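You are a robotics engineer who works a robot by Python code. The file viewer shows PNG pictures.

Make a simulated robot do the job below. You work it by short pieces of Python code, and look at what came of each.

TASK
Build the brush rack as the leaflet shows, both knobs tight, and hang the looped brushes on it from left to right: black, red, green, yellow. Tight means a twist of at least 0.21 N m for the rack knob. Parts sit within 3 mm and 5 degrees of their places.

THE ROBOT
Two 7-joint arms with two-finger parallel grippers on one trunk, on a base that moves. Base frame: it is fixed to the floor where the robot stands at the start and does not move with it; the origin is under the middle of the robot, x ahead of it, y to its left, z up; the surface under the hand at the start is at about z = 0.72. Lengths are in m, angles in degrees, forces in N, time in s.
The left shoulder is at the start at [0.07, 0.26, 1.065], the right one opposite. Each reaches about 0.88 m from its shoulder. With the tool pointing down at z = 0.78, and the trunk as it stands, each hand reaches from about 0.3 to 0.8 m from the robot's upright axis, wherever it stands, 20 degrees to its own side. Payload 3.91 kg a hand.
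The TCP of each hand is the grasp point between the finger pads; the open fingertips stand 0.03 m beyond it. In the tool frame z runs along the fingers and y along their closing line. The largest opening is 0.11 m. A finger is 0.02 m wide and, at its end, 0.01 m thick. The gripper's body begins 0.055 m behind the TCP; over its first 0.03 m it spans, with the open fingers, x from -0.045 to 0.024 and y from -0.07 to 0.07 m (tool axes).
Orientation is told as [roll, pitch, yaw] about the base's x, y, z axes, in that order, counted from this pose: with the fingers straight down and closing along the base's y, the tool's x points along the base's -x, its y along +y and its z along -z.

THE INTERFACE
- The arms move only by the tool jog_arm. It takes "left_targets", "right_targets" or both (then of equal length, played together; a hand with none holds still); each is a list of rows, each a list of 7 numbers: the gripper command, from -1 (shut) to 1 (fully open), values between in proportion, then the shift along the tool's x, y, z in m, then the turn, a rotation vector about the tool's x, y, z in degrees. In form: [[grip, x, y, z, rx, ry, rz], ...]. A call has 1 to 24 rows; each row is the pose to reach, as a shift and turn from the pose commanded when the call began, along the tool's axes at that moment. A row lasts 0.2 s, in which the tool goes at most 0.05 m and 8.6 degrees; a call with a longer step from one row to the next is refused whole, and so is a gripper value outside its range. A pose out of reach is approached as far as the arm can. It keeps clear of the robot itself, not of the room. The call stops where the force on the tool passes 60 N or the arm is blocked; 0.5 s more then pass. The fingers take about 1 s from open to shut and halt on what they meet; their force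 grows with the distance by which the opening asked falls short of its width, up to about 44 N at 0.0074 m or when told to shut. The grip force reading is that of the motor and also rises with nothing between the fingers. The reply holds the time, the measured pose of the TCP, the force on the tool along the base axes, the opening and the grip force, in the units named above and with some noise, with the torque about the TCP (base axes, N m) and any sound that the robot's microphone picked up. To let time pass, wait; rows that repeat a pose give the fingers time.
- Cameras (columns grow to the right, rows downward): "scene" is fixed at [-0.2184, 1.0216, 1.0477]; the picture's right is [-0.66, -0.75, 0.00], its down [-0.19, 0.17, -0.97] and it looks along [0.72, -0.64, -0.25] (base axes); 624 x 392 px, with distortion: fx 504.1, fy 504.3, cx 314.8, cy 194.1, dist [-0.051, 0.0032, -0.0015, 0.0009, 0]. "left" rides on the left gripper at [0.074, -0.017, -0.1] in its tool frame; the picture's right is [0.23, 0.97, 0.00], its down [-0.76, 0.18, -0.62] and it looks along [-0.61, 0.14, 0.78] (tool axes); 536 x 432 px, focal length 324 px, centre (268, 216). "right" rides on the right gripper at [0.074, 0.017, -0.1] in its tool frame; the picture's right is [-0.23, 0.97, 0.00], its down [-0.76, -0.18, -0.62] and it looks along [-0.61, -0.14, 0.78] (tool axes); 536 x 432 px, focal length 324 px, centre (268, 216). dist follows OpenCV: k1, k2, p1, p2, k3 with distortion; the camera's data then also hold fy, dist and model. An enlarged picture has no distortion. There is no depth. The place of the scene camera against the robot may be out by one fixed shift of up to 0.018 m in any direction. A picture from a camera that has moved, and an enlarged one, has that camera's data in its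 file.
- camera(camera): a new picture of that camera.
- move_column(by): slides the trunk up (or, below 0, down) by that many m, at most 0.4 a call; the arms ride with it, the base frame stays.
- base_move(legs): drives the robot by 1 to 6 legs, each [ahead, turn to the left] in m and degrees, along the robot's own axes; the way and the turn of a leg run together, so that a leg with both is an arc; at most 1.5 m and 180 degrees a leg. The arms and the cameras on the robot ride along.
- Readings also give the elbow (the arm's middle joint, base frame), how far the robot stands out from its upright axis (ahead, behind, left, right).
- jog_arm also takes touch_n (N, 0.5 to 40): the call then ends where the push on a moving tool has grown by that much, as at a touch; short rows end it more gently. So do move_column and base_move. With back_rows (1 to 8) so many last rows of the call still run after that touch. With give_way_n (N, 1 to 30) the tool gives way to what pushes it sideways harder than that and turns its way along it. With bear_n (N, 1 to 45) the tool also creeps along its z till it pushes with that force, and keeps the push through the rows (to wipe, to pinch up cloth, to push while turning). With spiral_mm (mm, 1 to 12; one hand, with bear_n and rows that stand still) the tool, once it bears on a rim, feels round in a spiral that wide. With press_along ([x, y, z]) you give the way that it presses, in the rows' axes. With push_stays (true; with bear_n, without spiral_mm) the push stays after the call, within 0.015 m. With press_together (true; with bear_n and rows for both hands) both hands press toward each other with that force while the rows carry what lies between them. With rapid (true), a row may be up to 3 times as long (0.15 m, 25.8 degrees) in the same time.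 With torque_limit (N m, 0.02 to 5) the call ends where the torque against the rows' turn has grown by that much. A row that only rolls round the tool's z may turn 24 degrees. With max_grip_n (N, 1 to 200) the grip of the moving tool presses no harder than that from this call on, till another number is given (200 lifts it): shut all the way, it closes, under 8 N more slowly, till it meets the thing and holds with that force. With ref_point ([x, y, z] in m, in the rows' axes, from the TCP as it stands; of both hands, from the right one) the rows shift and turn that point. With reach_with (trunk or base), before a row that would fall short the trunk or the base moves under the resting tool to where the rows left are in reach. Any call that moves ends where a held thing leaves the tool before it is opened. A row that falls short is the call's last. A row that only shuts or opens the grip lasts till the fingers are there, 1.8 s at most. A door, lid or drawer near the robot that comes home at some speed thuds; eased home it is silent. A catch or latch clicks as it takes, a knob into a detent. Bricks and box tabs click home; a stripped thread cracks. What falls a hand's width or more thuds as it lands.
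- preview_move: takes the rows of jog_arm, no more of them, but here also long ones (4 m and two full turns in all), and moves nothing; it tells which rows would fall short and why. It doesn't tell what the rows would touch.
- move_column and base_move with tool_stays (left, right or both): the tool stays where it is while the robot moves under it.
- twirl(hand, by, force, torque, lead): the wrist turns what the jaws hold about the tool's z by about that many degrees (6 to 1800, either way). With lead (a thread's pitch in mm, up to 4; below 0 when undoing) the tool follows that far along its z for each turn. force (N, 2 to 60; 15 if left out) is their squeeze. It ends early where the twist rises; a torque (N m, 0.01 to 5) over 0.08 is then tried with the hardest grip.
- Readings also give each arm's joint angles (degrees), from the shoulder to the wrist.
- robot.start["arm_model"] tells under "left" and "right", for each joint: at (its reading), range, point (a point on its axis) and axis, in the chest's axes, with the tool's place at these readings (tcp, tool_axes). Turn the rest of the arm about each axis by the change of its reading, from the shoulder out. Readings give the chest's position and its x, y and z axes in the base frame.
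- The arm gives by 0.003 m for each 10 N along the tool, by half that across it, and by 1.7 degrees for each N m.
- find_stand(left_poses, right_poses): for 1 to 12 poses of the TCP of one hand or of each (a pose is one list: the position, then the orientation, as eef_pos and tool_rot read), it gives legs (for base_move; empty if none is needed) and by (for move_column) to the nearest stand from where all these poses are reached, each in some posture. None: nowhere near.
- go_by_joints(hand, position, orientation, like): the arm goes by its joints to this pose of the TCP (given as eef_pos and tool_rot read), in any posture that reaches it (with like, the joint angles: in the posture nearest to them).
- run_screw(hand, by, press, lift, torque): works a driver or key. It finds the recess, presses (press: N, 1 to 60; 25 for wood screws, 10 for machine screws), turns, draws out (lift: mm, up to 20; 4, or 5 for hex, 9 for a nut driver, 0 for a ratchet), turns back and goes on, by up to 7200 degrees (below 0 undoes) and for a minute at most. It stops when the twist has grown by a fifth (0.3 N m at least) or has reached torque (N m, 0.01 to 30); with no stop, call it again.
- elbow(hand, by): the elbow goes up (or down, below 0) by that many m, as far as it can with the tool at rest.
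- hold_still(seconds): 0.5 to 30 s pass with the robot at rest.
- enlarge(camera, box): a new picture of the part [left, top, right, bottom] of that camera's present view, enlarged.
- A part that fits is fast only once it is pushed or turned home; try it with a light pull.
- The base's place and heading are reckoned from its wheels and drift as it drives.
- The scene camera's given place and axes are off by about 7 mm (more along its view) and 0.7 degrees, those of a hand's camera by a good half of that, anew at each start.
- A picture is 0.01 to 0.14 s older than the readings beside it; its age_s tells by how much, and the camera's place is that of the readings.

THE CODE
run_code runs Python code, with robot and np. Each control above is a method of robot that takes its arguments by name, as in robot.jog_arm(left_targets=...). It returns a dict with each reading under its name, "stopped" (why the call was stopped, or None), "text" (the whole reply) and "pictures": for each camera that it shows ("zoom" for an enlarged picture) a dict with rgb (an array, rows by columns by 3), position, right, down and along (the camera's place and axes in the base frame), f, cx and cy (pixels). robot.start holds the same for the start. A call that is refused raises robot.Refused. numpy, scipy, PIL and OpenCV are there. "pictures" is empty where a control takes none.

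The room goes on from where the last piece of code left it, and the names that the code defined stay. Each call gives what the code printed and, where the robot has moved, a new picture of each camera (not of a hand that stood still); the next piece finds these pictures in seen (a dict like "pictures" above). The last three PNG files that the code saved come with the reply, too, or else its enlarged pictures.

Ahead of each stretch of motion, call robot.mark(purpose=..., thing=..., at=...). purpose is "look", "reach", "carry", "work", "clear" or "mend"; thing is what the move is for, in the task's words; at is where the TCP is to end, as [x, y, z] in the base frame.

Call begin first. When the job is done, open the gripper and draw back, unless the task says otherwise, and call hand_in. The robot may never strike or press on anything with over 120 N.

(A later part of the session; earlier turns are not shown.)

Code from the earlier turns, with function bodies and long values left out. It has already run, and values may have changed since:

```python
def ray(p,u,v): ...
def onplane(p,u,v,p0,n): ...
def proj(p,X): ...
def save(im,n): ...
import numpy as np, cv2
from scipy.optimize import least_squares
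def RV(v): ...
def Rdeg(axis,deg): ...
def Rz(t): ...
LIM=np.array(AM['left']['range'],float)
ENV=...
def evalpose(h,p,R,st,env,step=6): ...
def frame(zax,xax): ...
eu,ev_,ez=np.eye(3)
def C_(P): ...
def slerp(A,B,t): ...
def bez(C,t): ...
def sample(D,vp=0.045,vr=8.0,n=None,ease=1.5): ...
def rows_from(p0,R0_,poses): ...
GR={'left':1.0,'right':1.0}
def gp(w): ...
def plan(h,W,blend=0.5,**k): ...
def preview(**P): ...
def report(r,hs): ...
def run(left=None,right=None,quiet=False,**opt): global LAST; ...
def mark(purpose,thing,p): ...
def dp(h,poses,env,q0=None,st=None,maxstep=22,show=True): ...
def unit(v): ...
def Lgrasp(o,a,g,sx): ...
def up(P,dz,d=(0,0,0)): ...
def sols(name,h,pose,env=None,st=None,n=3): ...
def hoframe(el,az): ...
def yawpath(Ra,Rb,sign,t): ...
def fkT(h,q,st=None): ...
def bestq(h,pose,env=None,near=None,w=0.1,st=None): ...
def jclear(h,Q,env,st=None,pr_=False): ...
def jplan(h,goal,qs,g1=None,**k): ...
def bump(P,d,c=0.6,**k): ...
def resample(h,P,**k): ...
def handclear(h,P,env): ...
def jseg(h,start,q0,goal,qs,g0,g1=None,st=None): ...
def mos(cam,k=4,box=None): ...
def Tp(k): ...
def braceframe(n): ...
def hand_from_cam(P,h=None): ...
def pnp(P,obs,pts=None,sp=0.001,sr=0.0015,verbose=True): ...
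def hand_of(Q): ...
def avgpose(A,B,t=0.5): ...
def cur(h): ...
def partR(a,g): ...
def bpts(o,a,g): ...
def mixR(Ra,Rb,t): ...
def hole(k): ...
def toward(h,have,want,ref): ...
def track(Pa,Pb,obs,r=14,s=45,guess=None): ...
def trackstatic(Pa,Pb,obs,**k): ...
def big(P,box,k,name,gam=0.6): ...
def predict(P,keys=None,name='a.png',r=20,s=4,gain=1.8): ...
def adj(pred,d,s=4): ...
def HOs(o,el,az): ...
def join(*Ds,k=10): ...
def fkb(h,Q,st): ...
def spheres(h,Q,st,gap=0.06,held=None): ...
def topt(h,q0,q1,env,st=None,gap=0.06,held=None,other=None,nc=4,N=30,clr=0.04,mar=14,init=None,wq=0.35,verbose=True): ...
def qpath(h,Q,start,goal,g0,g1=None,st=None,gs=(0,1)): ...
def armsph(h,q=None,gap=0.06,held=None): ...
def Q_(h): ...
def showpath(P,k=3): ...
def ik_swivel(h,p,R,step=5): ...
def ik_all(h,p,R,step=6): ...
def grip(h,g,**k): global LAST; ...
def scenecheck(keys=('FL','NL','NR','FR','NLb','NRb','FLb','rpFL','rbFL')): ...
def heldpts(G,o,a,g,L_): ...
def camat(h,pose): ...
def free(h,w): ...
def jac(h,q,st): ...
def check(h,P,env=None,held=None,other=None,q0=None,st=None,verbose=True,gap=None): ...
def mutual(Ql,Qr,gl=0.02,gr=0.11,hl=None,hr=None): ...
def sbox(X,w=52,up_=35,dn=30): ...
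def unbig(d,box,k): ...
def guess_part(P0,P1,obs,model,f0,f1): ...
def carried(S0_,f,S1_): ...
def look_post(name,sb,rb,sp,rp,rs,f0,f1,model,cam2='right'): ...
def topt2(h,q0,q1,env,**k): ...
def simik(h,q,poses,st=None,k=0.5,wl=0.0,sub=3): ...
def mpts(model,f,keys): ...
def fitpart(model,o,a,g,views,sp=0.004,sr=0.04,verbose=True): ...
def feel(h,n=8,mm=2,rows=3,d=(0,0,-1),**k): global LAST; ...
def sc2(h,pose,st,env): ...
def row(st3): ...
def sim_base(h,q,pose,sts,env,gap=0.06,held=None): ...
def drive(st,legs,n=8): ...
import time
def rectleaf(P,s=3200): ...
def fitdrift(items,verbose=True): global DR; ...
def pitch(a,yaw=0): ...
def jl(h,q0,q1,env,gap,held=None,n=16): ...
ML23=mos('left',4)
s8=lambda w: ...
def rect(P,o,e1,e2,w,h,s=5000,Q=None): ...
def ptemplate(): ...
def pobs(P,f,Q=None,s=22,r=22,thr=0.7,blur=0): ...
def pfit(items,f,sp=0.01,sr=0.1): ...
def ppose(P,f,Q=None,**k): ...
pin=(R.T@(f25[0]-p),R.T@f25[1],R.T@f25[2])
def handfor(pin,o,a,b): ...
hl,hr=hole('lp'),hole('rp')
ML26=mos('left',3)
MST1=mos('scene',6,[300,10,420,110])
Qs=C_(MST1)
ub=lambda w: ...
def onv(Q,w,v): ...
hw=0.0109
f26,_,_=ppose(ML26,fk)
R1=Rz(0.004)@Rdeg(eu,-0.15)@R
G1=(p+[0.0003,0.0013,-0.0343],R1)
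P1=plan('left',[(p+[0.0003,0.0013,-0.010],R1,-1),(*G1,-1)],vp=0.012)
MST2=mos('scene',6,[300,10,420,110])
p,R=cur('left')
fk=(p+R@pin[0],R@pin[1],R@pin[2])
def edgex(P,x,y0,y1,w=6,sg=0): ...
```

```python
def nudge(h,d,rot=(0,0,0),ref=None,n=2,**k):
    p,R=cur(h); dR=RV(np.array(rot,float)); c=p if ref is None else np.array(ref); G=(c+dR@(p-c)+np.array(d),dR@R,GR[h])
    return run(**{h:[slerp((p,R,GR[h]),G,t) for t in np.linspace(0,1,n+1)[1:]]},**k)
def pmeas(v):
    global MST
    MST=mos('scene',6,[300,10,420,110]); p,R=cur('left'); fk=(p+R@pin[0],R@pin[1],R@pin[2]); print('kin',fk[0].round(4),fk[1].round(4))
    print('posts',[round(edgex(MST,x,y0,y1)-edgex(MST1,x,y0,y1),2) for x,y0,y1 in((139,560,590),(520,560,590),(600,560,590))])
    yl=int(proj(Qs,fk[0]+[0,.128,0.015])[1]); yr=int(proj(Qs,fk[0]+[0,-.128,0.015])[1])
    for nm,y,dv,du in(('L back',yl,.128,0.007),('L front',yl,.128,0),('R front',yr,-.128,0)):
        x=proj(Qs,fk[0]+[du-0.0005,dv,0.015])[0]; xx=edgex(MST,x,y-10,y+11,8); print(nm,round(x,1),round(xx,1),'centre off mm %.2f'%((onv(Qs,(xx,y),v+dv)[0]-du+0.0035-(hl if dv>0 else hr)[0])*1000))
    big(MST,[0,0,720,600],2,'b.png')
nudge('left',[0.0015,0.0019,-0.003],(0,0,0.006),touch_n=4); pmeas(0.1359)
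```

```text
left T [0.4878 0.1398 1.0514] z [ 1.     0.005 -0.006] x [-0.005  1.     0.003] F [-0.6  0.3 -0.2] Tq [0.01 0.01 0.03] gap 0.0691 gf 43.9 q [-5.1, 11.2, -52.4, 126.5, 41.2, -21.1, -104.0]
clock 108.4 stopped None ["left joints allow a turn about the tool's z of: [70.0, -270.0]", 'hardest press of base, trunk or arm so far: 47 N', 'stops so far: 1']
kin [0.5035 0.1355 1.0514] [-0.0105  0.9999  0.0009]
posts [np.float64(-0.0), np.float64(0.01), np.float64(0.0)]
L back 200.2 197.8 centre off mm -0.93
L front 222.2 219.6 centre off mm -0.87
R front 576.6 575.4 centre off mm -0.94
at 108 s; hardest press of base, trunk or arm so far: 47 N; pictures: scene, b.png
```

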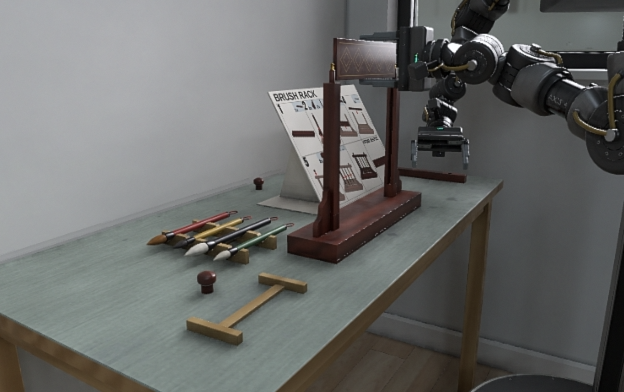

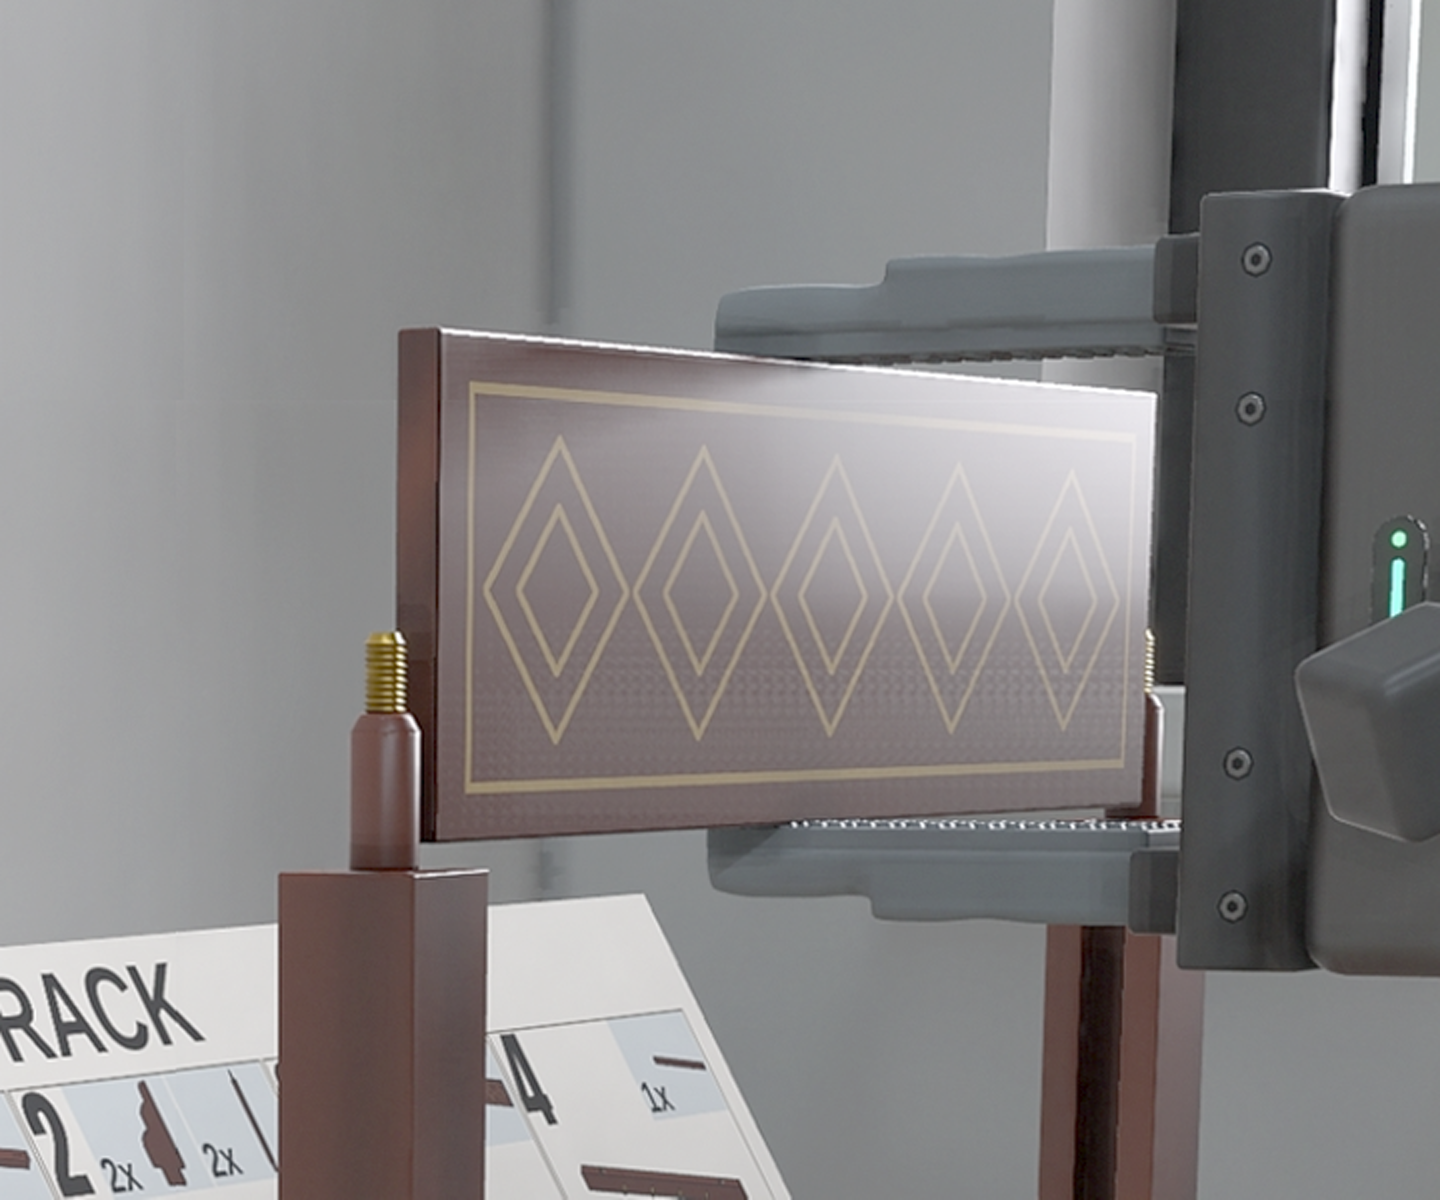

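```python
p,R=cur('left')
P1=[(p+[0.0006,0.0002,-z],R,-1) for z in(0.001,0.003,0.006,0.009,0.012,0.015)]
r=run(left=P1,touch_n=3); pmeas(0.1355)
```

```text
left T [0.4909 0.14   1.0362] z [ 1.     0.006 -0.007] x [-0.006  1.     0.003] F [ 0.1 -0.4 -0.5] Tq [ 0.01 -0.    0.  ] gap 0.0691 gf 43.5 q [-5.1, 11.9, -52.4, 123.8, 40.6, -18.8, -101.4]
clock 110.0 stopped None ["left joints allow a turn about the tool's z of: [70.0, -270.0]", 'hardest press of base, trunk or arm so far: 47 N', 'stops so far: 1']
kin [0.5067 0.1357 1.0361] [-0.0111  0.9999  0.0008]
posts [np.float64(-1.17), np.float64(-2.54), np.float64(-2.68)]
L back 189.7 191.7 centre off mm 1.13
L front 211.5 213.4 centre off mm 1.17
R front 566.3 565.8 centre off mm 2.19
at 110 s; hardest press of base, trunk or arm so far: 47 N; pictures: scene, left, b.png
```

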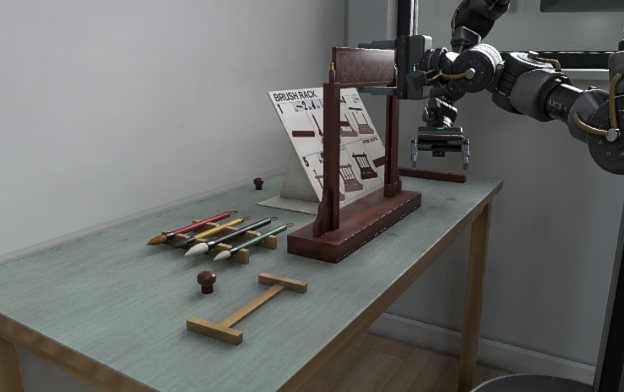

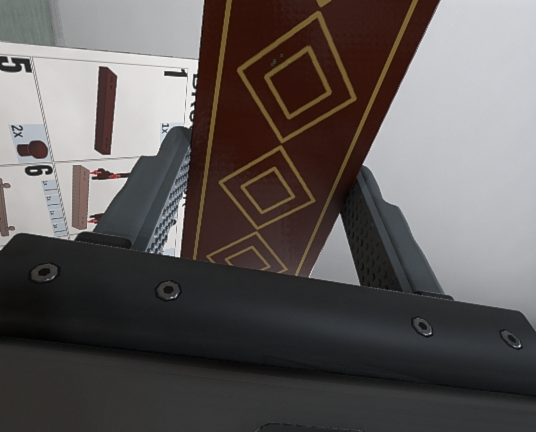

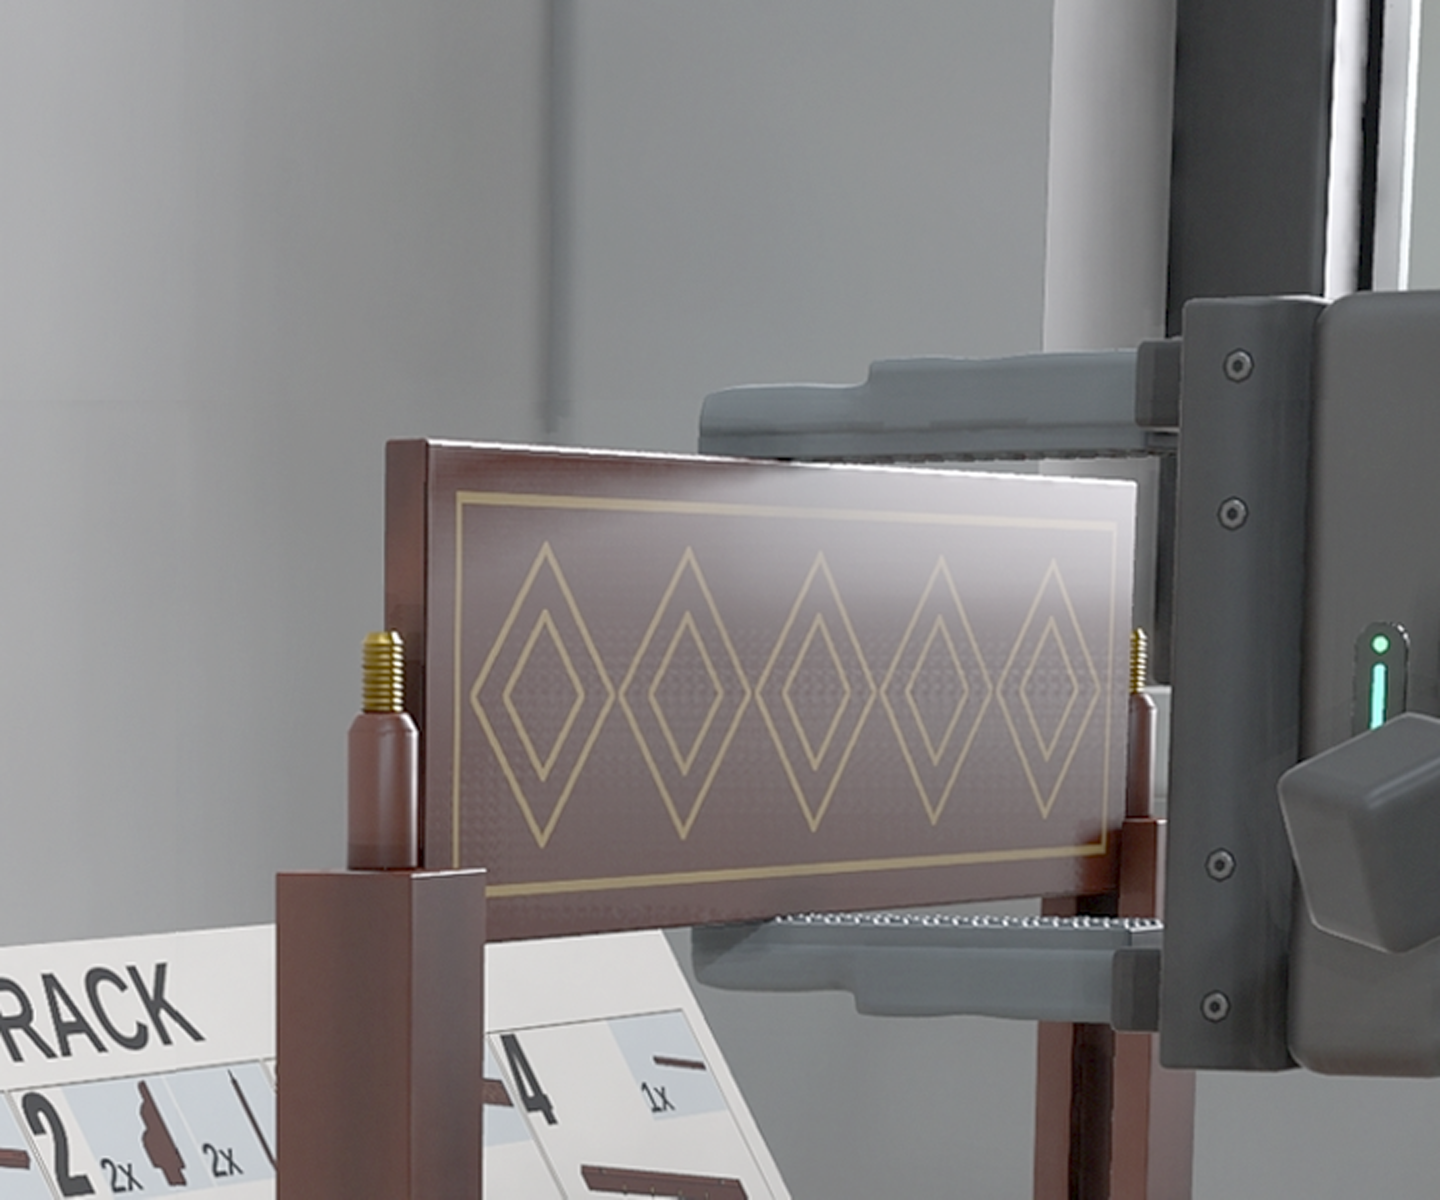

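```python
p,R=cur('left'); R1=Rz(-0.004)@R
P1=plan('left',[(p+[-0.0014,0.0002,-0.02],R1,-1),(np.array([p[0]-0.0014,p[1]+0.0002,0.826]),R1,-1)],vp=0.014); check('left',P1,gap=0.069); preview(left=P1)
mark('carry','panel',[0.4887,0.1404,0.8186]); r=run(left=P1,give_way_n=2)
```

```text
check left rows 17 end q [ -4.   9. -53.  80.  39.  14. -76.] margin 21 (j4)
   arm [250, 251, 249, 240, 230, 221, 212, 202, 193, 184, 175, 166, 157, 148, 140, 132, 129]
   hand [100, 101, 101, 101, 101, 101, 101, 101, 101, 95, 83, 70, 59, 48, 38, 30, 28]
   fing [109, 109, 109, 109, 109, 109, 109, 109, 109, 107, 93, 79, 66, 52, 39, 26, 22]
preview: every row is in reach
left T [0.4893 0.1393 0.8259] z [ 1.     0.005 -0.005] x [-0.005  1.     0.003] F [ 0.5 -0.1 -0.4] Tq [ 0.04  0.03 -0.03] gap 0.0691 gf 43.6 q [-5.5, 8.1, -50.3, 79.9, 37.0, 15.3, -77.7]
clock 113.8 stopped None ["left joints allow a turn about the tool's z of: [110.0, -170.0]", 'hardest press of base, trunk or arm so far: 47 N', 'stops so far: 1']
at 114 s; hardest press of base, trunk or arm so far: 47 N; pictures: scene, left
```

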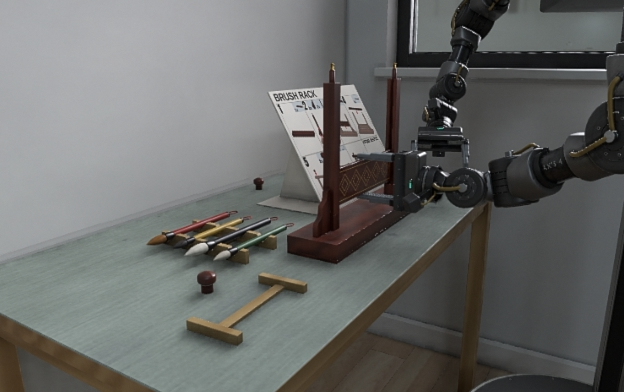

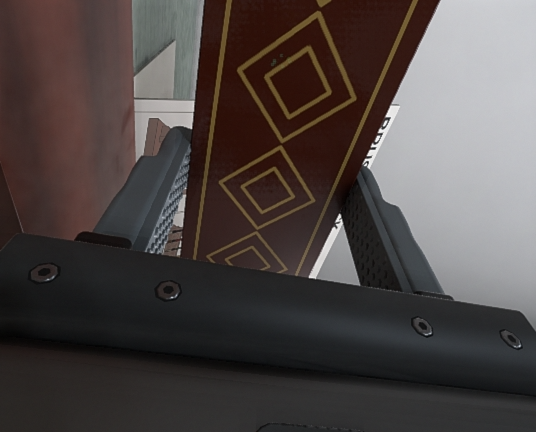

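```python
p,R=cur('left')
r=run(left=[(p+[0,0,-z],R,-1) for z in np.arange(0.003,0.0151,0.002)],touch_n=3)
M=mos('scene',5,[290,130,430,230]); big(M,[0,0,700,500],2,'b.png')
```

```text
left T [0.4889 0.1389 0.8191] z [ 1.     0.006 -0.006] x [-0.006  1.     0.   ] F [1.6 0.4 0.7] Tq [-0.16 -0.    0.04] gap 0.0691 gf 44.7 q [-5.3, 7.6, -49.9, 77.8, 36.9, 16.6, -76.7]
clock 115.4 stopped stopped in row 5 (left hand): the force on the tool changed by as much as was asked; the commanded pose now lies on the row's line, as far along as the tool got ["left joints allow a turn about the tool's z of: [120.0, -170.0]", 'hardest press of base, trunk or arm so far: 47 N', 'stops so far: 1', "stopped in row 5 (left hand): the force on the tool changed by as much as was asked; the commanded pose now lies on the row's line, as far along as the tool got"]
at 115 s; hardest press of base, trunk or arm so far: 47 N; pictures: scene, left, b.png
```

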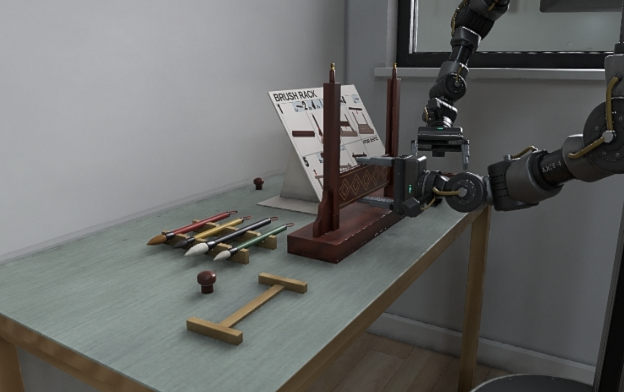

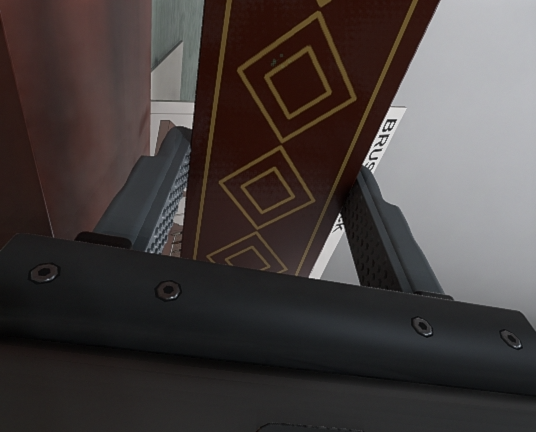

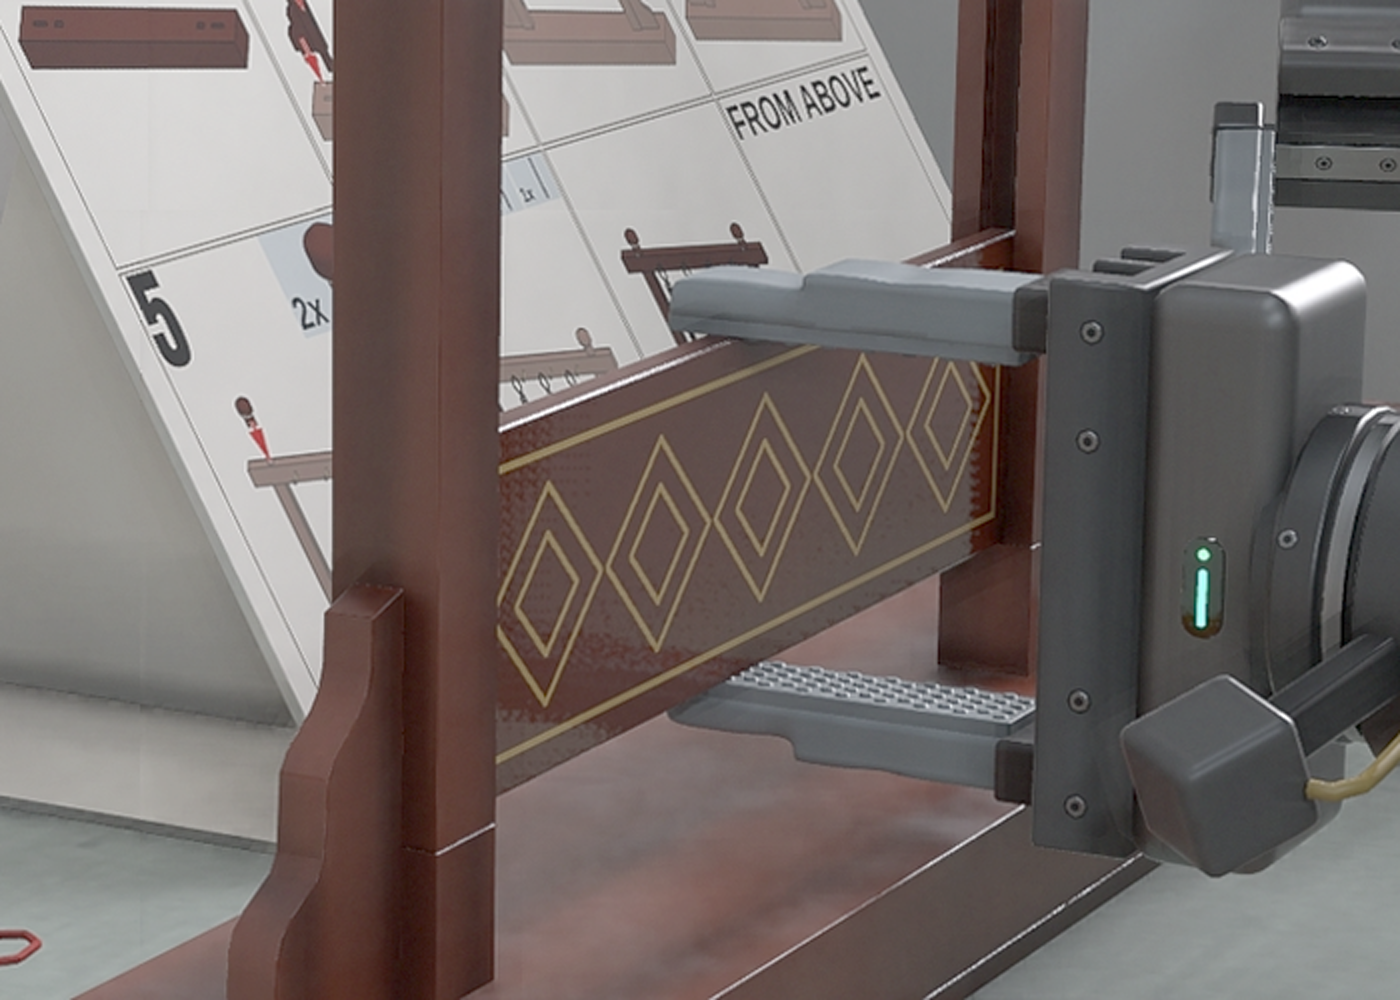

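```python
MK1=mos('scene',6,[186,262,226,302]); MK2=mos('scene',6,[238,164,278,204])
A=np.hstack([cv2.resize((255*(P['rgb']/255)**0.6).astype(np.uint8),None,fx=3,fy=3,interpolation=cv2.INTER_CUBIC) for P in(MK1,MK2)]); save(A,'a.png'); print(MK1['rgb'].shape)
big(ML23,[1400,440,1660,680],4,'b.png')
```

```text
(240, 240, 3)
at 115 s; hardest press of base, trunk or arm so far: 47 N; pictures: a.png, b.png
```

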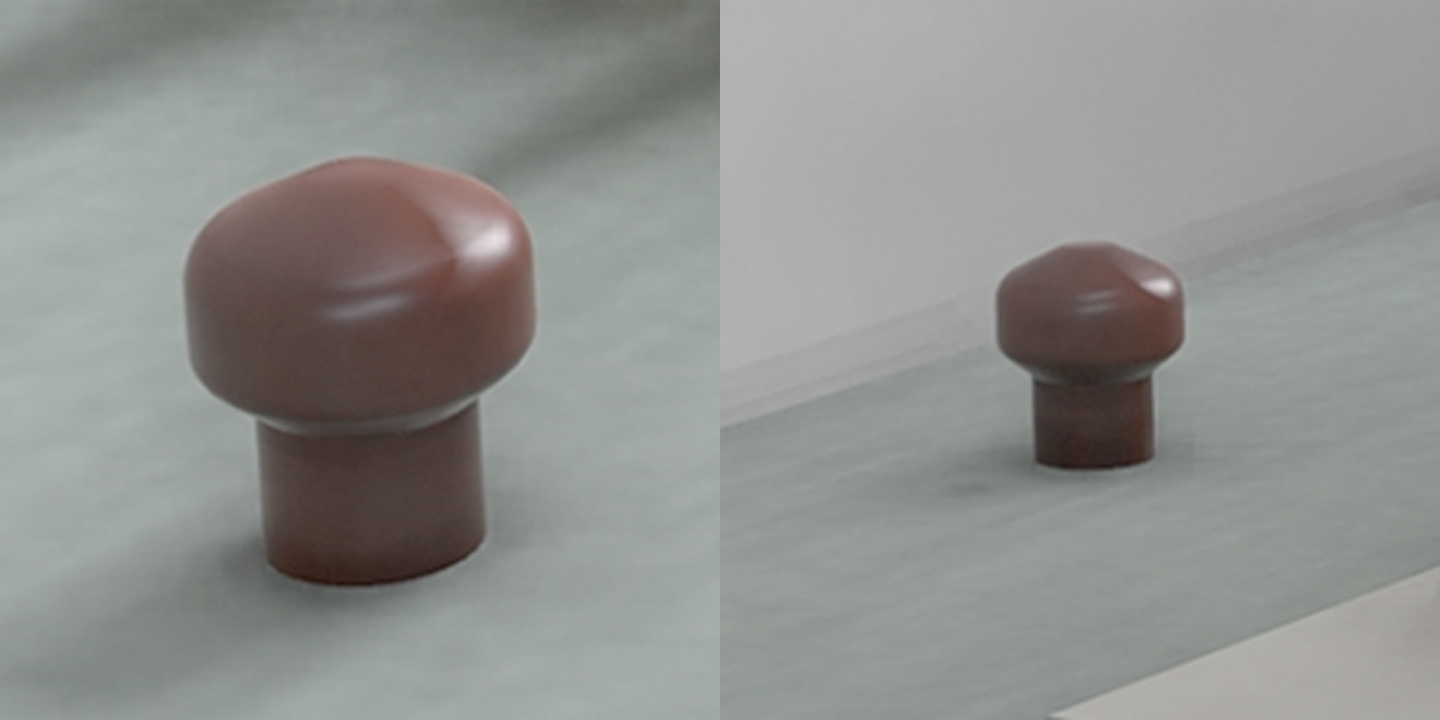

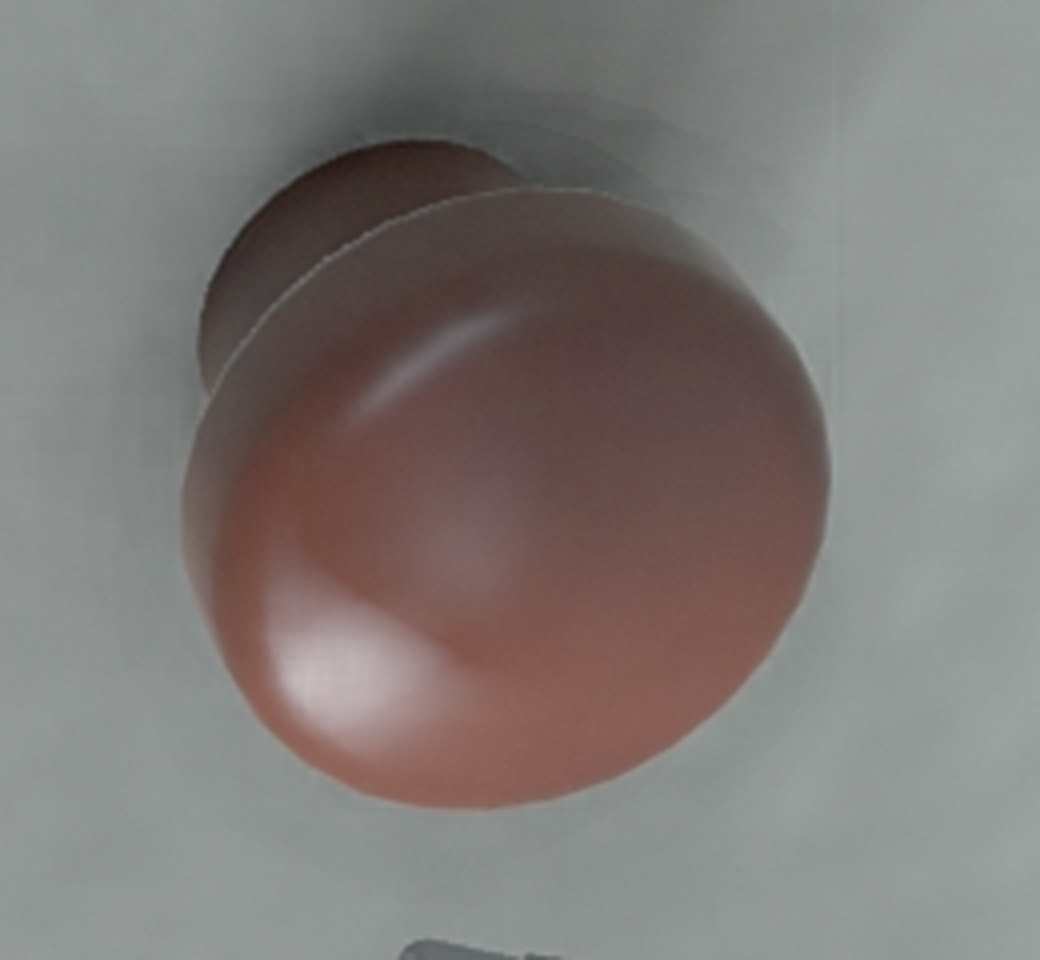

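```python
def sdpoly(P,V):
    d=np.full(P.shape[:-1],1e9); s=np.ones(P.shape[:-1])
    for i in range(len(V)):
        a,b=V[i],V[i-1]; e=b-a; w=P-a; t=np.clip((w@e)/(e@e),0,1); d=np.minimum(d,((w-t[...,None]*e)**2).sum(-1))
        c1=P[...,1]>=a[1]; c2=P[...,1]<b[1]; c3=e[0]*w[...,1]>e[1]*w[...,0]; s=np.where((c1&c2&c3)|(~c1&~c2&~c3),-s,s)
    return s*np.sqrt(d)
def kprof(k):
    rn,rh,rt,h1,h2,h3,h4=k; H=[(rn,0),(rn,h1),(rh,h2),(rh,h3),((rh*0.8),h3+(h4-h3)*0.42),(rt,h4)]; return np.array(H+[(-r,z) for r,z in H[::-1]])
def silres(Q,W,o,ax,V):
    out=[]
    for w in W:
        c,d=ray(Q,*w); t0=(o+ax*0.015-c)@d; X=c+(t0+np.linspace(-0.03,0.03,301))[:,None]*d-o; z=X@ax; r=np.linalg.norm(X-z[:,None]*ax,axis=1); out.append(sdpoly(np.c_[r,z],V).min())
    return np.array(out)
u3=lambda L,ox=0:[((x-ox+.5)/3-.5,(y+.5)/3-.5) for x,y in L]
W1=u3([(266,555),(259,435),(186,275),(189,355),(355,156),(532,245),(537,315),(481,412),(487,530),(350,585),(300,578),(430,572),(215,212),(480,180),(225,407),(280,177)])
W2=u3([(1036,455),(1033,385),(997,295),(998,345),(1090,241),(1184,290),(1185,338),(1153,385),(1154,455),(1095,468),(1020,266),(1150,259),(1015,368),(1060,465),(1130,465)],720)
W3=list(unbig(dict(enumerate([(400,139),(300,176),(200,320),(183,520),(250,710),(460,810),(700,728),(831,470),(740,280),(560,188)])),[1400,440],4).values())
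Q1,Q2,Q3=C_(MK1),C_(MK2),C_(ML23)
def f(x):
    V=kprof(x[:7]); return np.r_[silres(Q1,W1,np.r_[x[7:9],0.7202],ez,V),silres(Q2,W2,np.r_[x[9:11],0.7202],ez,V),silres(Q3,W3,np.r_[x[11:13],0.7202],ez,V)]*1e4
s=least_squares(f,[0.009,0.014,0.003,0.012,0.017,0.026,0.033,0.575,0.535,0.895,-0.005,0.575,0.535],x_scale=0.001,diff_step=1e-4); KP=s.x[:7]; print((s.x*1000).round(1),np.abs(s.fun).max()/10)
K1=np.r_[s.x[7:9],0.7202]; K2=np.r_[s.x[9:11],0.7202]
```

```text
[  8.9  13.7  -1.   11.   16.7  24.9  32.8 570.7 531.2 884.3  -4.6 568.9 531.8] 0.4135471338881871
at 115 s; hardest press of base, trunk or arm so far: 47 N; pictures: none, as the robot has not moved
```

```python
MB=mos('scene',6,[140,200,300,268]); big(MB,[0,0,960,408],2,'a.png')
save(cv2.resize(rect(MB,[0.69,0.355,0.739],-ev_,eu,0.30,0.21,5000),None,fx=1,fy=1),'b.png')
```

```text
at 115 s; hardest press of base, trunk or arm so far: 47 N; pictures: a.png, b.png
```

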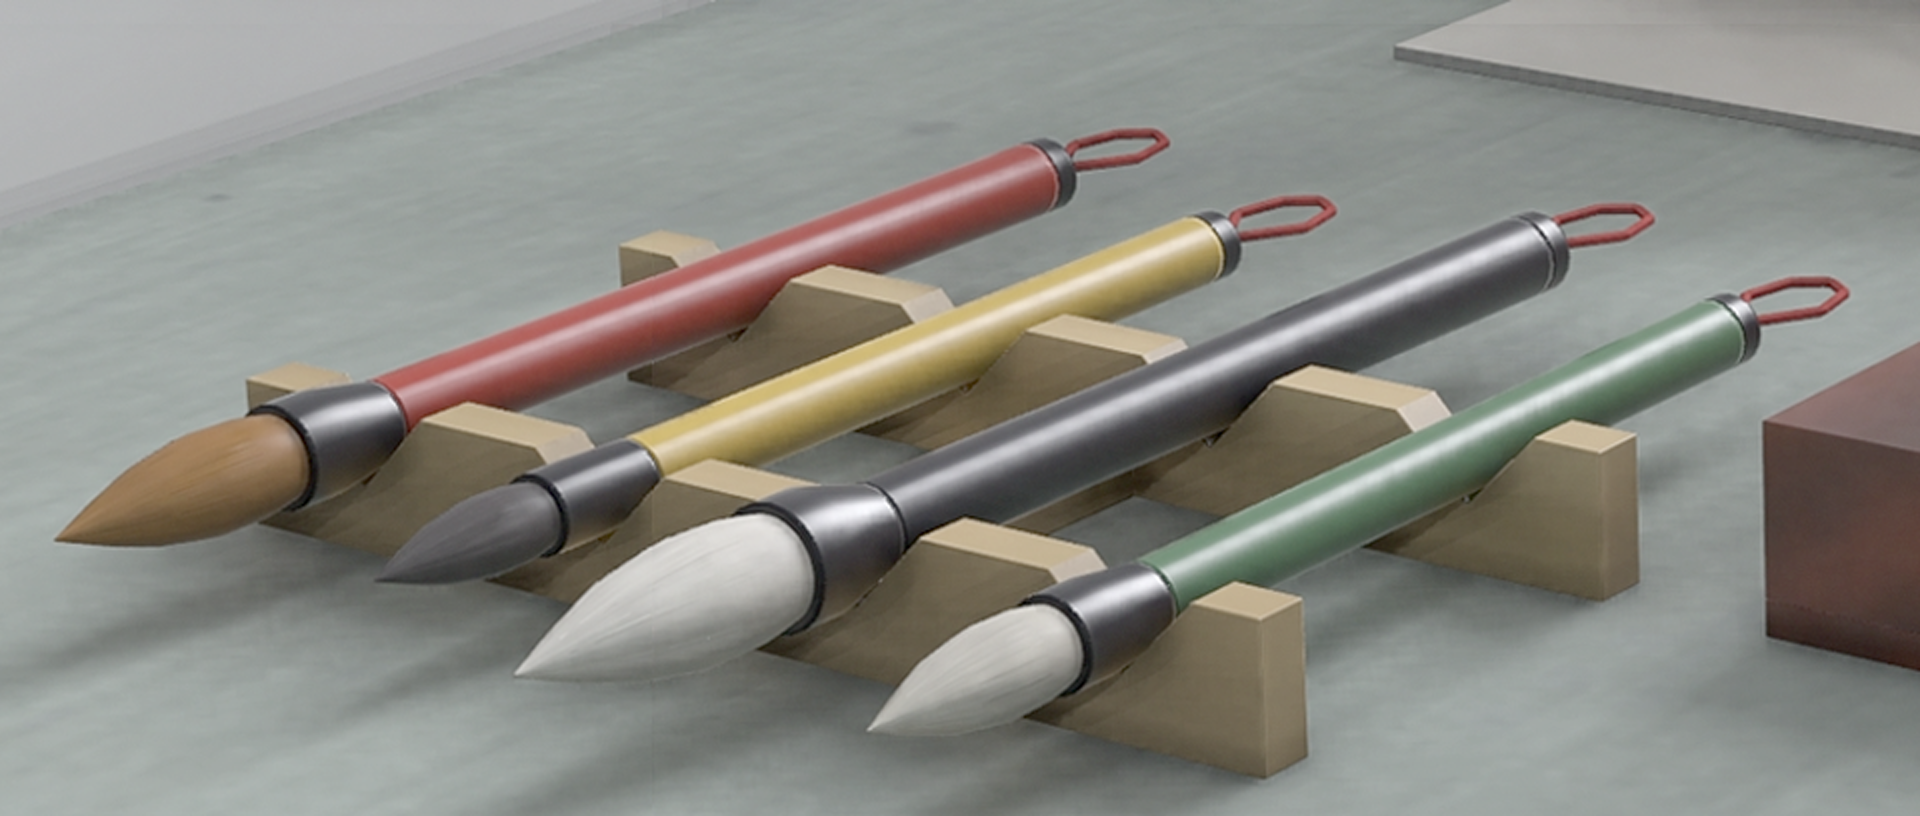

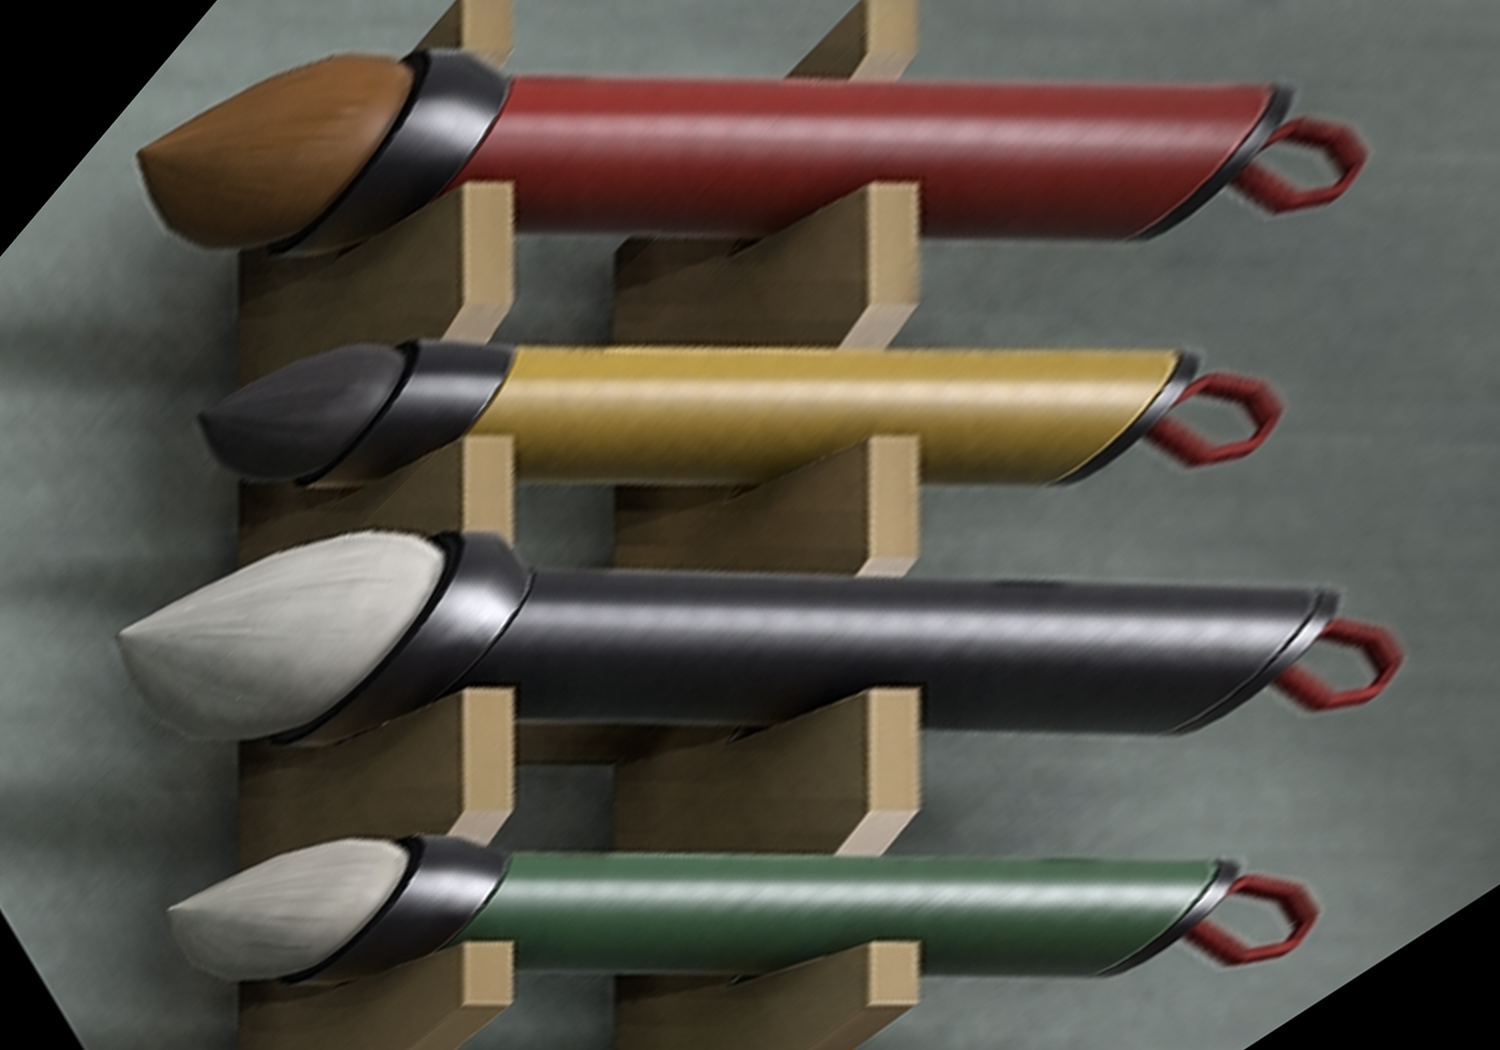

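```python
BRU={'black':(0.664,0.254),'red':(0.764,0.261),'green':(0.613,0.270),'yellow':(0.713,0.277)}
PEGV={'black':0.1359+0.094,'red':0.1359+0.031,'green':0.1359-0.031,'yellow':0.1359-0.094}
def bgrasp(o,a,n,sig,tau,d=0.03,dep=0.018,flip=False):
    """o: handle end, a: toward the loop, n: loop normal = approach; sig: lean toward the tip; tau: roll about the brush"""
    n2=RV(a*np.radians(tau))@n; s=np.radians(sig); z=n2*np.cos(s)+a*np.sin(s); R=frame(z,-a if flip else a); return o-a*d-z*dep,R
def bpick(k,sig,tau,**kw): return bgrasp(np.array([*BRU[k],0.739]),-ev_,-ez,sig,tau,**kw)
def bhang(k,sig,tau,du=0,**kw): return bgrasp(np.array([0.483+du,PEGV[k],1.0246-0.017]),ez,eu,sig,tau,**kw)
EF={k:v for k,v in ENV.items() if k not in('bar','knob1','brushes','blocks')}
EF['topbar']=([0.508,0.136,1.0246],[0.011,0.18,0.011],None); EF['kn']=([0.508,0.271,1.052],[0.014,0.014,0.017],None); EF['kn2']=([0.508,0.001,1.052],[0.014,0.014,0.017],None); EF['pan']=([0.508,0.136,0.8186],[0.004,0.128,0.035],None)
print(bpick('red',0,15)[1][:,2].round(2),bhang('red',0,15)[1][:,2].round(2),bpick('red',20,0)[1][:,2].round(2),bhang('red',20,0)[1][:,2].round(2))
t=time.time(); print(sc2('left',bpick('red',0,0),(0.25,0,0,0.2),EF),time.time()-t)
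import itertools
def bscore(st,sig,tau,thr=5,**kw):
    m=99
    for ps in(bpick('red',sig,tau,**kw),bhang('black',sig,tau,-0.035,**kw),bhang('yellow',sig,tau,-0.035,**kw),bpick('green',sig,tau,**kw),bhang('red',sig,tau,-0.035,**kw),bpick('black',sig,tau,**kw)):
        m=min(m,sc2('left',ps,st,EF))
        if m<thr: break
    return m
res=[];t=time.time()
for sig,tau in((0,0),(15,0),(30,0)):
    for u0,v0,ps,c in itertools.product((0.12,0.17,0.22,0.27),(-0.15,-0.05,0.05,0.15,0.25),(-40,-25,-10,5,20),(0.05,0.15,0.25,0.33)):
        m=bscore((u0,v0,ps,c),sig,tau)
        if m>5: res.append((round(m),sig,tau,u0,v0,ps,c))
    print(sig,tau,time.time()-t,sorted([r_ for r_ in res if r_[1:3]==(sig,tau)],reverse=True)[:12])
```

```text
[ 0.26  0.   -0.97] [0.97 0.26 0.  ] [ 0.   -0.34 -0.94] [0.94 0.   0.34]
28.53192172323091 0.012033224105834961
0 0 4.035159111022949 []
15 0 7.966124534606934 []
30 0 11.809287309646606 []
at 115 s; hardest press of base, trunk or arm so far: 47 N; pictures: none, as the robot has not moved
```

```python
COLS=(0.0,0.1,0.2,0.28,0.36)
def ch(x): return '.' if x<0 else '%d'%min(9,x//5)
def brow(st3,sig,tau,**kw):
    L=[bpick('green',sig,tau,**kw),bpick('black',sig,tau,**kw),bpick('yellow',sig,tau,**kw),bpick('red',sig,tau,**kw)]+[bhang(k,sig,tau,-0.03,**kw) for k in PEGV]
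    print('%5.2f %5.2f %4.0f |'%st3,' '.join(''.join(ch(sc2('left',p,(*st3,c),EF)) for c in COLS) for p in L))
for sig,tau in((0,0),(25,0),(0,15)):
    print('sig',sig,'tau',tau,'     pickG pickK pickY pickR hangK hangR hangG hangY')
    for st3 in((0.08,-0.04,15),(0.14,-0.04,0),(0.14,-0.04,-20),(0.2,-0.04,0),(0.2,0.1,0),(0.14,0.1,-20),(0.2,0.25,0),(0.14,0.3,-20),(0.14,0.45,-40),(0.26,0.0,15)):
        brow(st3,sig,tau)
```

```text
sig 0 tau 0      pickG pickK pickY pickR hangK hangR hangG hangY
 0.08 -0.04   15 | ..... ..... ..... ..... ...13 ..002 ..201 ..1.0
 0.14 -0.04    0 | 0121. 24431 2442. 022.. ..0.2 ..0.1 ..... .....
 0.14 -0.04  -20 | 34443 34765 34665 24652 ...13 ..0.1 ..... .....
 0.20 -0.04    0 | 23432 24565 24554 1255. ....2 ..0.1 ..... .....
 0.20  0.10    0 | 34454 44566 45564 3455. ..... ..... ..... .....
 0.14  0.10  -20 | 24565 34677 34676 35562 ..... ..... ..... .....
 0.20  0.25    0 | 34454 44442 54441 4432. ..... ..... ..... .....
 0.14  0.30  -20 | 34465 44565 45564 4554. ..... ..... ..... .....
 0.14  0.45  -40 | 34566 44565 44564 4455. ..... ..... ..... .....
 0.26  0.00   15 | 34443 44565 35553 1455. ..0.1 ..... ..... .....
sig 25 tau 0      pickG pickK pickY pickR hangK hangR hangG hangY
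 0.08 -0.04   15 | 322.. 00... ..... ..... ..134 .0024 .2012 .201.
 0.14 -0.04    0 | 66441 6654. 5442. 231.. ..024 .0.12 ..... .....
 0.14 -0.04  -20 | 55554 55455 35552 0355. ..132 ...20 ..... .....
 0.20 -0.04    0 | 56444 66544 55440 2454. ..035 .0011 ..... .....
 0.20  0.10    0 | 35765 57765 67764 6766. ..... ..... ..... .....
 0.14  0.10  -20 | 25766 46766 68766 68761 ..... ..... ..... .....
 0.20  0.25    0 | 46886 67875 77862 7764. ..... ..... ..... .....
 0.14  0.30  -20 | 35898 57997 67985 6786. ..... ..... ..... .....
 0.14  0.45  -40 | 35899 57998 68997 68983 ..... ..... ..... .....
 0.26  0.00   15 | 46544 67554 66541 4654. ..013 ..... ..... .....
sig 0 tau 15      pickG pickK pickY pickR hangK hangR hangG hangY
 0.08 -0.04   15 | ..1.. ..... ..... ..... ..201 ..200 ..000 .....
 0.14 -0.04    0 | ..00. 0011. 33330 2432. ..0.1 ..... ..... .....
 0.14 -0.04  -20 | .0210 23432 35664 24666 ..0.2 ..... ..... .....
 0.20 -0.04    0 | .000. 13321 35654 14654 ..0.1 ..... ..... .....
 0.20  0.10    0 | .021. 34543 45666 55675 ..... ..... ..... .....
 0.14  0.10  -20 | .121. 24654 35786 45777 ..... ..... ..... .....
 0.20  0.25    0 | ..230 23453 44564 4444. ..... ..... ..... .....
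 0.14  0.30  -20 | ..231 24464 34576 35673 ..... ..... ..... .....
 0.14  0.45  -40 | ..242 13456 34566 34573 ..... ..... ..... .....
 0.26  0.00   15 | .010. 23331 55654 35643 ..... ..... ..... .....
at 115 s; hardest press of base, trunk or arm so far: 47 N; pictures: none, as the robot has not moved
```

```python
def bhang(k,sig,tau,du=0,dl=0,**kw): return bgrasp(np.array([0.483+du,PEGV[k],1.0246-0.017]),ez,Rz(np.radians(dl))@eu,sig,tau,**kw)
print(LIM.tolist())
for st in((0.14,-0.04,0,0.3),(0.2,0.1,0,0.3)):
  for k in('black','yellow'):
    q,m,cl,chh,el=evalpose('left',*bhang(k,25,0,-0.03),st,EF,10)
    if len(q): 
        i=np.argmax(m); j=np.argmax(cl); print(st,k,q[i].round(),'m',m[i].round(),'cl',cl[i].round(3),'|',q[j].round(),m[j].round(),cl[j].round(3))
    else: print(st,k,'none')
def brow(st3,sig,tau,dl,h='left',**kw):
    L=[bpick('green',sig,tau,**kw),bpick('black',sig,tau,**kw),bpick('yellow',sig,tau,**kw),bpick('red',sig,tau,**kw)]+[bhang(k,sig,tau,-0.03,dl,**kw) for k in PEGV]
    print('%5.2f %5.2f %4.0f |'%st3,' '.join(''.join(ch(sc2(h,p,(*st3,c),EF)) for c in COLS) for p in L))
for sig,tau,dl,fl in((25,0,-25,False),(25,0,0,True),(25,0,-25,True)):
    print('sig',sig,'tau',tau,'dl',dl,fl,' pickG pickK pickY pickR hangK hangR hangG hangY')
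    for st3 in((0.08,-0.04,15),(0.14,-0.04,15),(0.14,-0.04,0),(0.14,-0.04,-20),(0.2,-0.04,0),(0.14,0.1,0),(0.1,0.1,-20),(0.14,0.25,0),(0.1,0.3,-20),(0.2,0.0,15)):
        brow(st3,sig,tau,dl,flip=fl)
```

```text
[[-66.0, 170.0], [-23.0, 147.0], [-147.0, 147.0], [2.0, 144.0], [-84.0, 84.0], [-115.0, 115.0], [-172.0, 172.0]]
(0.14, -0.04, 0, 0.3) black [ -25.   26.  -47.   98.   67.   41. -154.] m 17.0 cl 0.096 | [ -31.   21.  -35.  100.   53.   45. -159.] 13.0 0.099
(0.14, -0.04, 0, 0.3) yellow [-36. -10. -19.  95.   1.  54. 159.] m 13.0 cl -0.03 | [ -12.    8.  -74.   86.   83.   37. -165.] 1.0 -0.017
(0.2, 0.1, 0, 0.3) black [-45.  -9. -10. 100.  -9.  58. 159.] m 13.0 cl -0.019 | [-43.  -3. -21. 100.  10.  59. 168.] 4.0 -0.011
(0.2, 0.1, 0, 0.3) yellow [-34. -17. -42.  78.  25.  67. 159.] m 6.0 cl -0.1 | [-38. -23. -21.  78. -23.  67. 129.] 0.0 -0.097
sig 25 tau 0 dl -25 False  pickG pickK pickY pickR hangK hangR hangG hangY
 0.08 -0.04   15 | 322.. 00... ..... ..... 02566 .1356 .0245 0.134
 0.14 -0.04   15 | 5531. 442.. 21... ..... .1456 .1245 ..135 .0023
 0.14 -0.04    0 | 66441 6654. 5442. 231.. .0356 .0135 .0024 .0012
 0.14 -0.04  -20 | 55554 55455 35552 0355. .0235 .0245 ...24 .0011
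 0.20 -0.04    0 | 56444 66544 55440 2454. .0346 ..035 ...24 ..111
 0.14  0.10    0 | 66665 67763 6765. 675.. .0.24 .0011 ..... .....
 0.10  0.10  -20 | 46766 58766 57762 6765. ..024 .0.12 ..0.. .00..
 0.14  0.25    0 | 67875 77760 6774. 664.. ..... ..... ..... .....
 0.10  0.30  -20 | 57988 67985 67870 6773. .10.. .100. ..... .....
 0.20  0.00   15 | 66543 6654. 6542. 352.. .0245 .0035 ..023 ...01
sig 25 tau 0 dl 0 True  pickG pickK pickY pickR hangK hangR hangG hangY
 0.08 -0.04   15 | 322.. 00... ..... ..... .1587 .2575 .3652 .321.
 0.14 -0.04   15 | 5541. 442.. 21... ..... .0487 .1555 .000. .....
 0.14 -0.04    0 | 66651 6664. 5652. 231.. .0466 .0432 ..... .....
 0.14 -0.04  -20 | 57764 57875 35882 0355. ..232 ..320 ..... .....
 0.20 -0.04    0 | 57875 66775 56770 2464. ..355 ..431 ..... .....
 0.14  0.10    0 | 66896 67883 6785. 675.. ..... ..... ..... .....
 0.10  0.10  -20 | 46998 58997 57982 6785. .0... ..... ..... .....
 0.14  0.25    0 | 67875 77760 6774. 664.. ..... ..... ..... .....
 0.10  0.30  -20 | 57998 67995 67870 6773. ..... ..... ..... .....
 0.20  0.00   15 | 66763 6675. 6672. 352.. .0465 .0000 ..... .....
sig 25 tau 0 dl -25 True  pickG pickK pickY pickR hangK hangR hangG hangY
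 0.08 -0.04   15 | 322.. 00... ..... ..... 02699 .2699 .2698 03685
 0.14 -0.04   15 | 5541. 442.. 21... ..... .1589 .1589 .1588 .1565
 0.14 -0.04    0 | 66651 6664. 5652. 231.. .0478 .0478 .0478 .0444
 0.14 -0.04  -20 | 57764 57875 35882 0355. .0235 .0345 ..356 ..432
 0.20 -0.04    0 | 57875 66775 56770 2464. .0457 ..377 ..376 ..111
 0.14  0.10    0 | 66896 67883 6785. 675.. .0477 .1333 ..... .....
 0.10  0.10  -20 | 46998 58997 57982 6785. ..366 .0443 .0000 .00..
 0.14  0.25    0 | 67875 77760 6774. 664.. ..... ..... ..... .....
 0.10  0.30  -20 | 57998 67995 67870 6773. .10.. .110. ..... .....
 0.20  0.00   15 | 66763 6675. 6672. 352.. .0479 .0479 ..466 ...01
at 115 s; hardest press of base, trunk or arm so far: 47 N; pictures: none, as the robot has not moved
```

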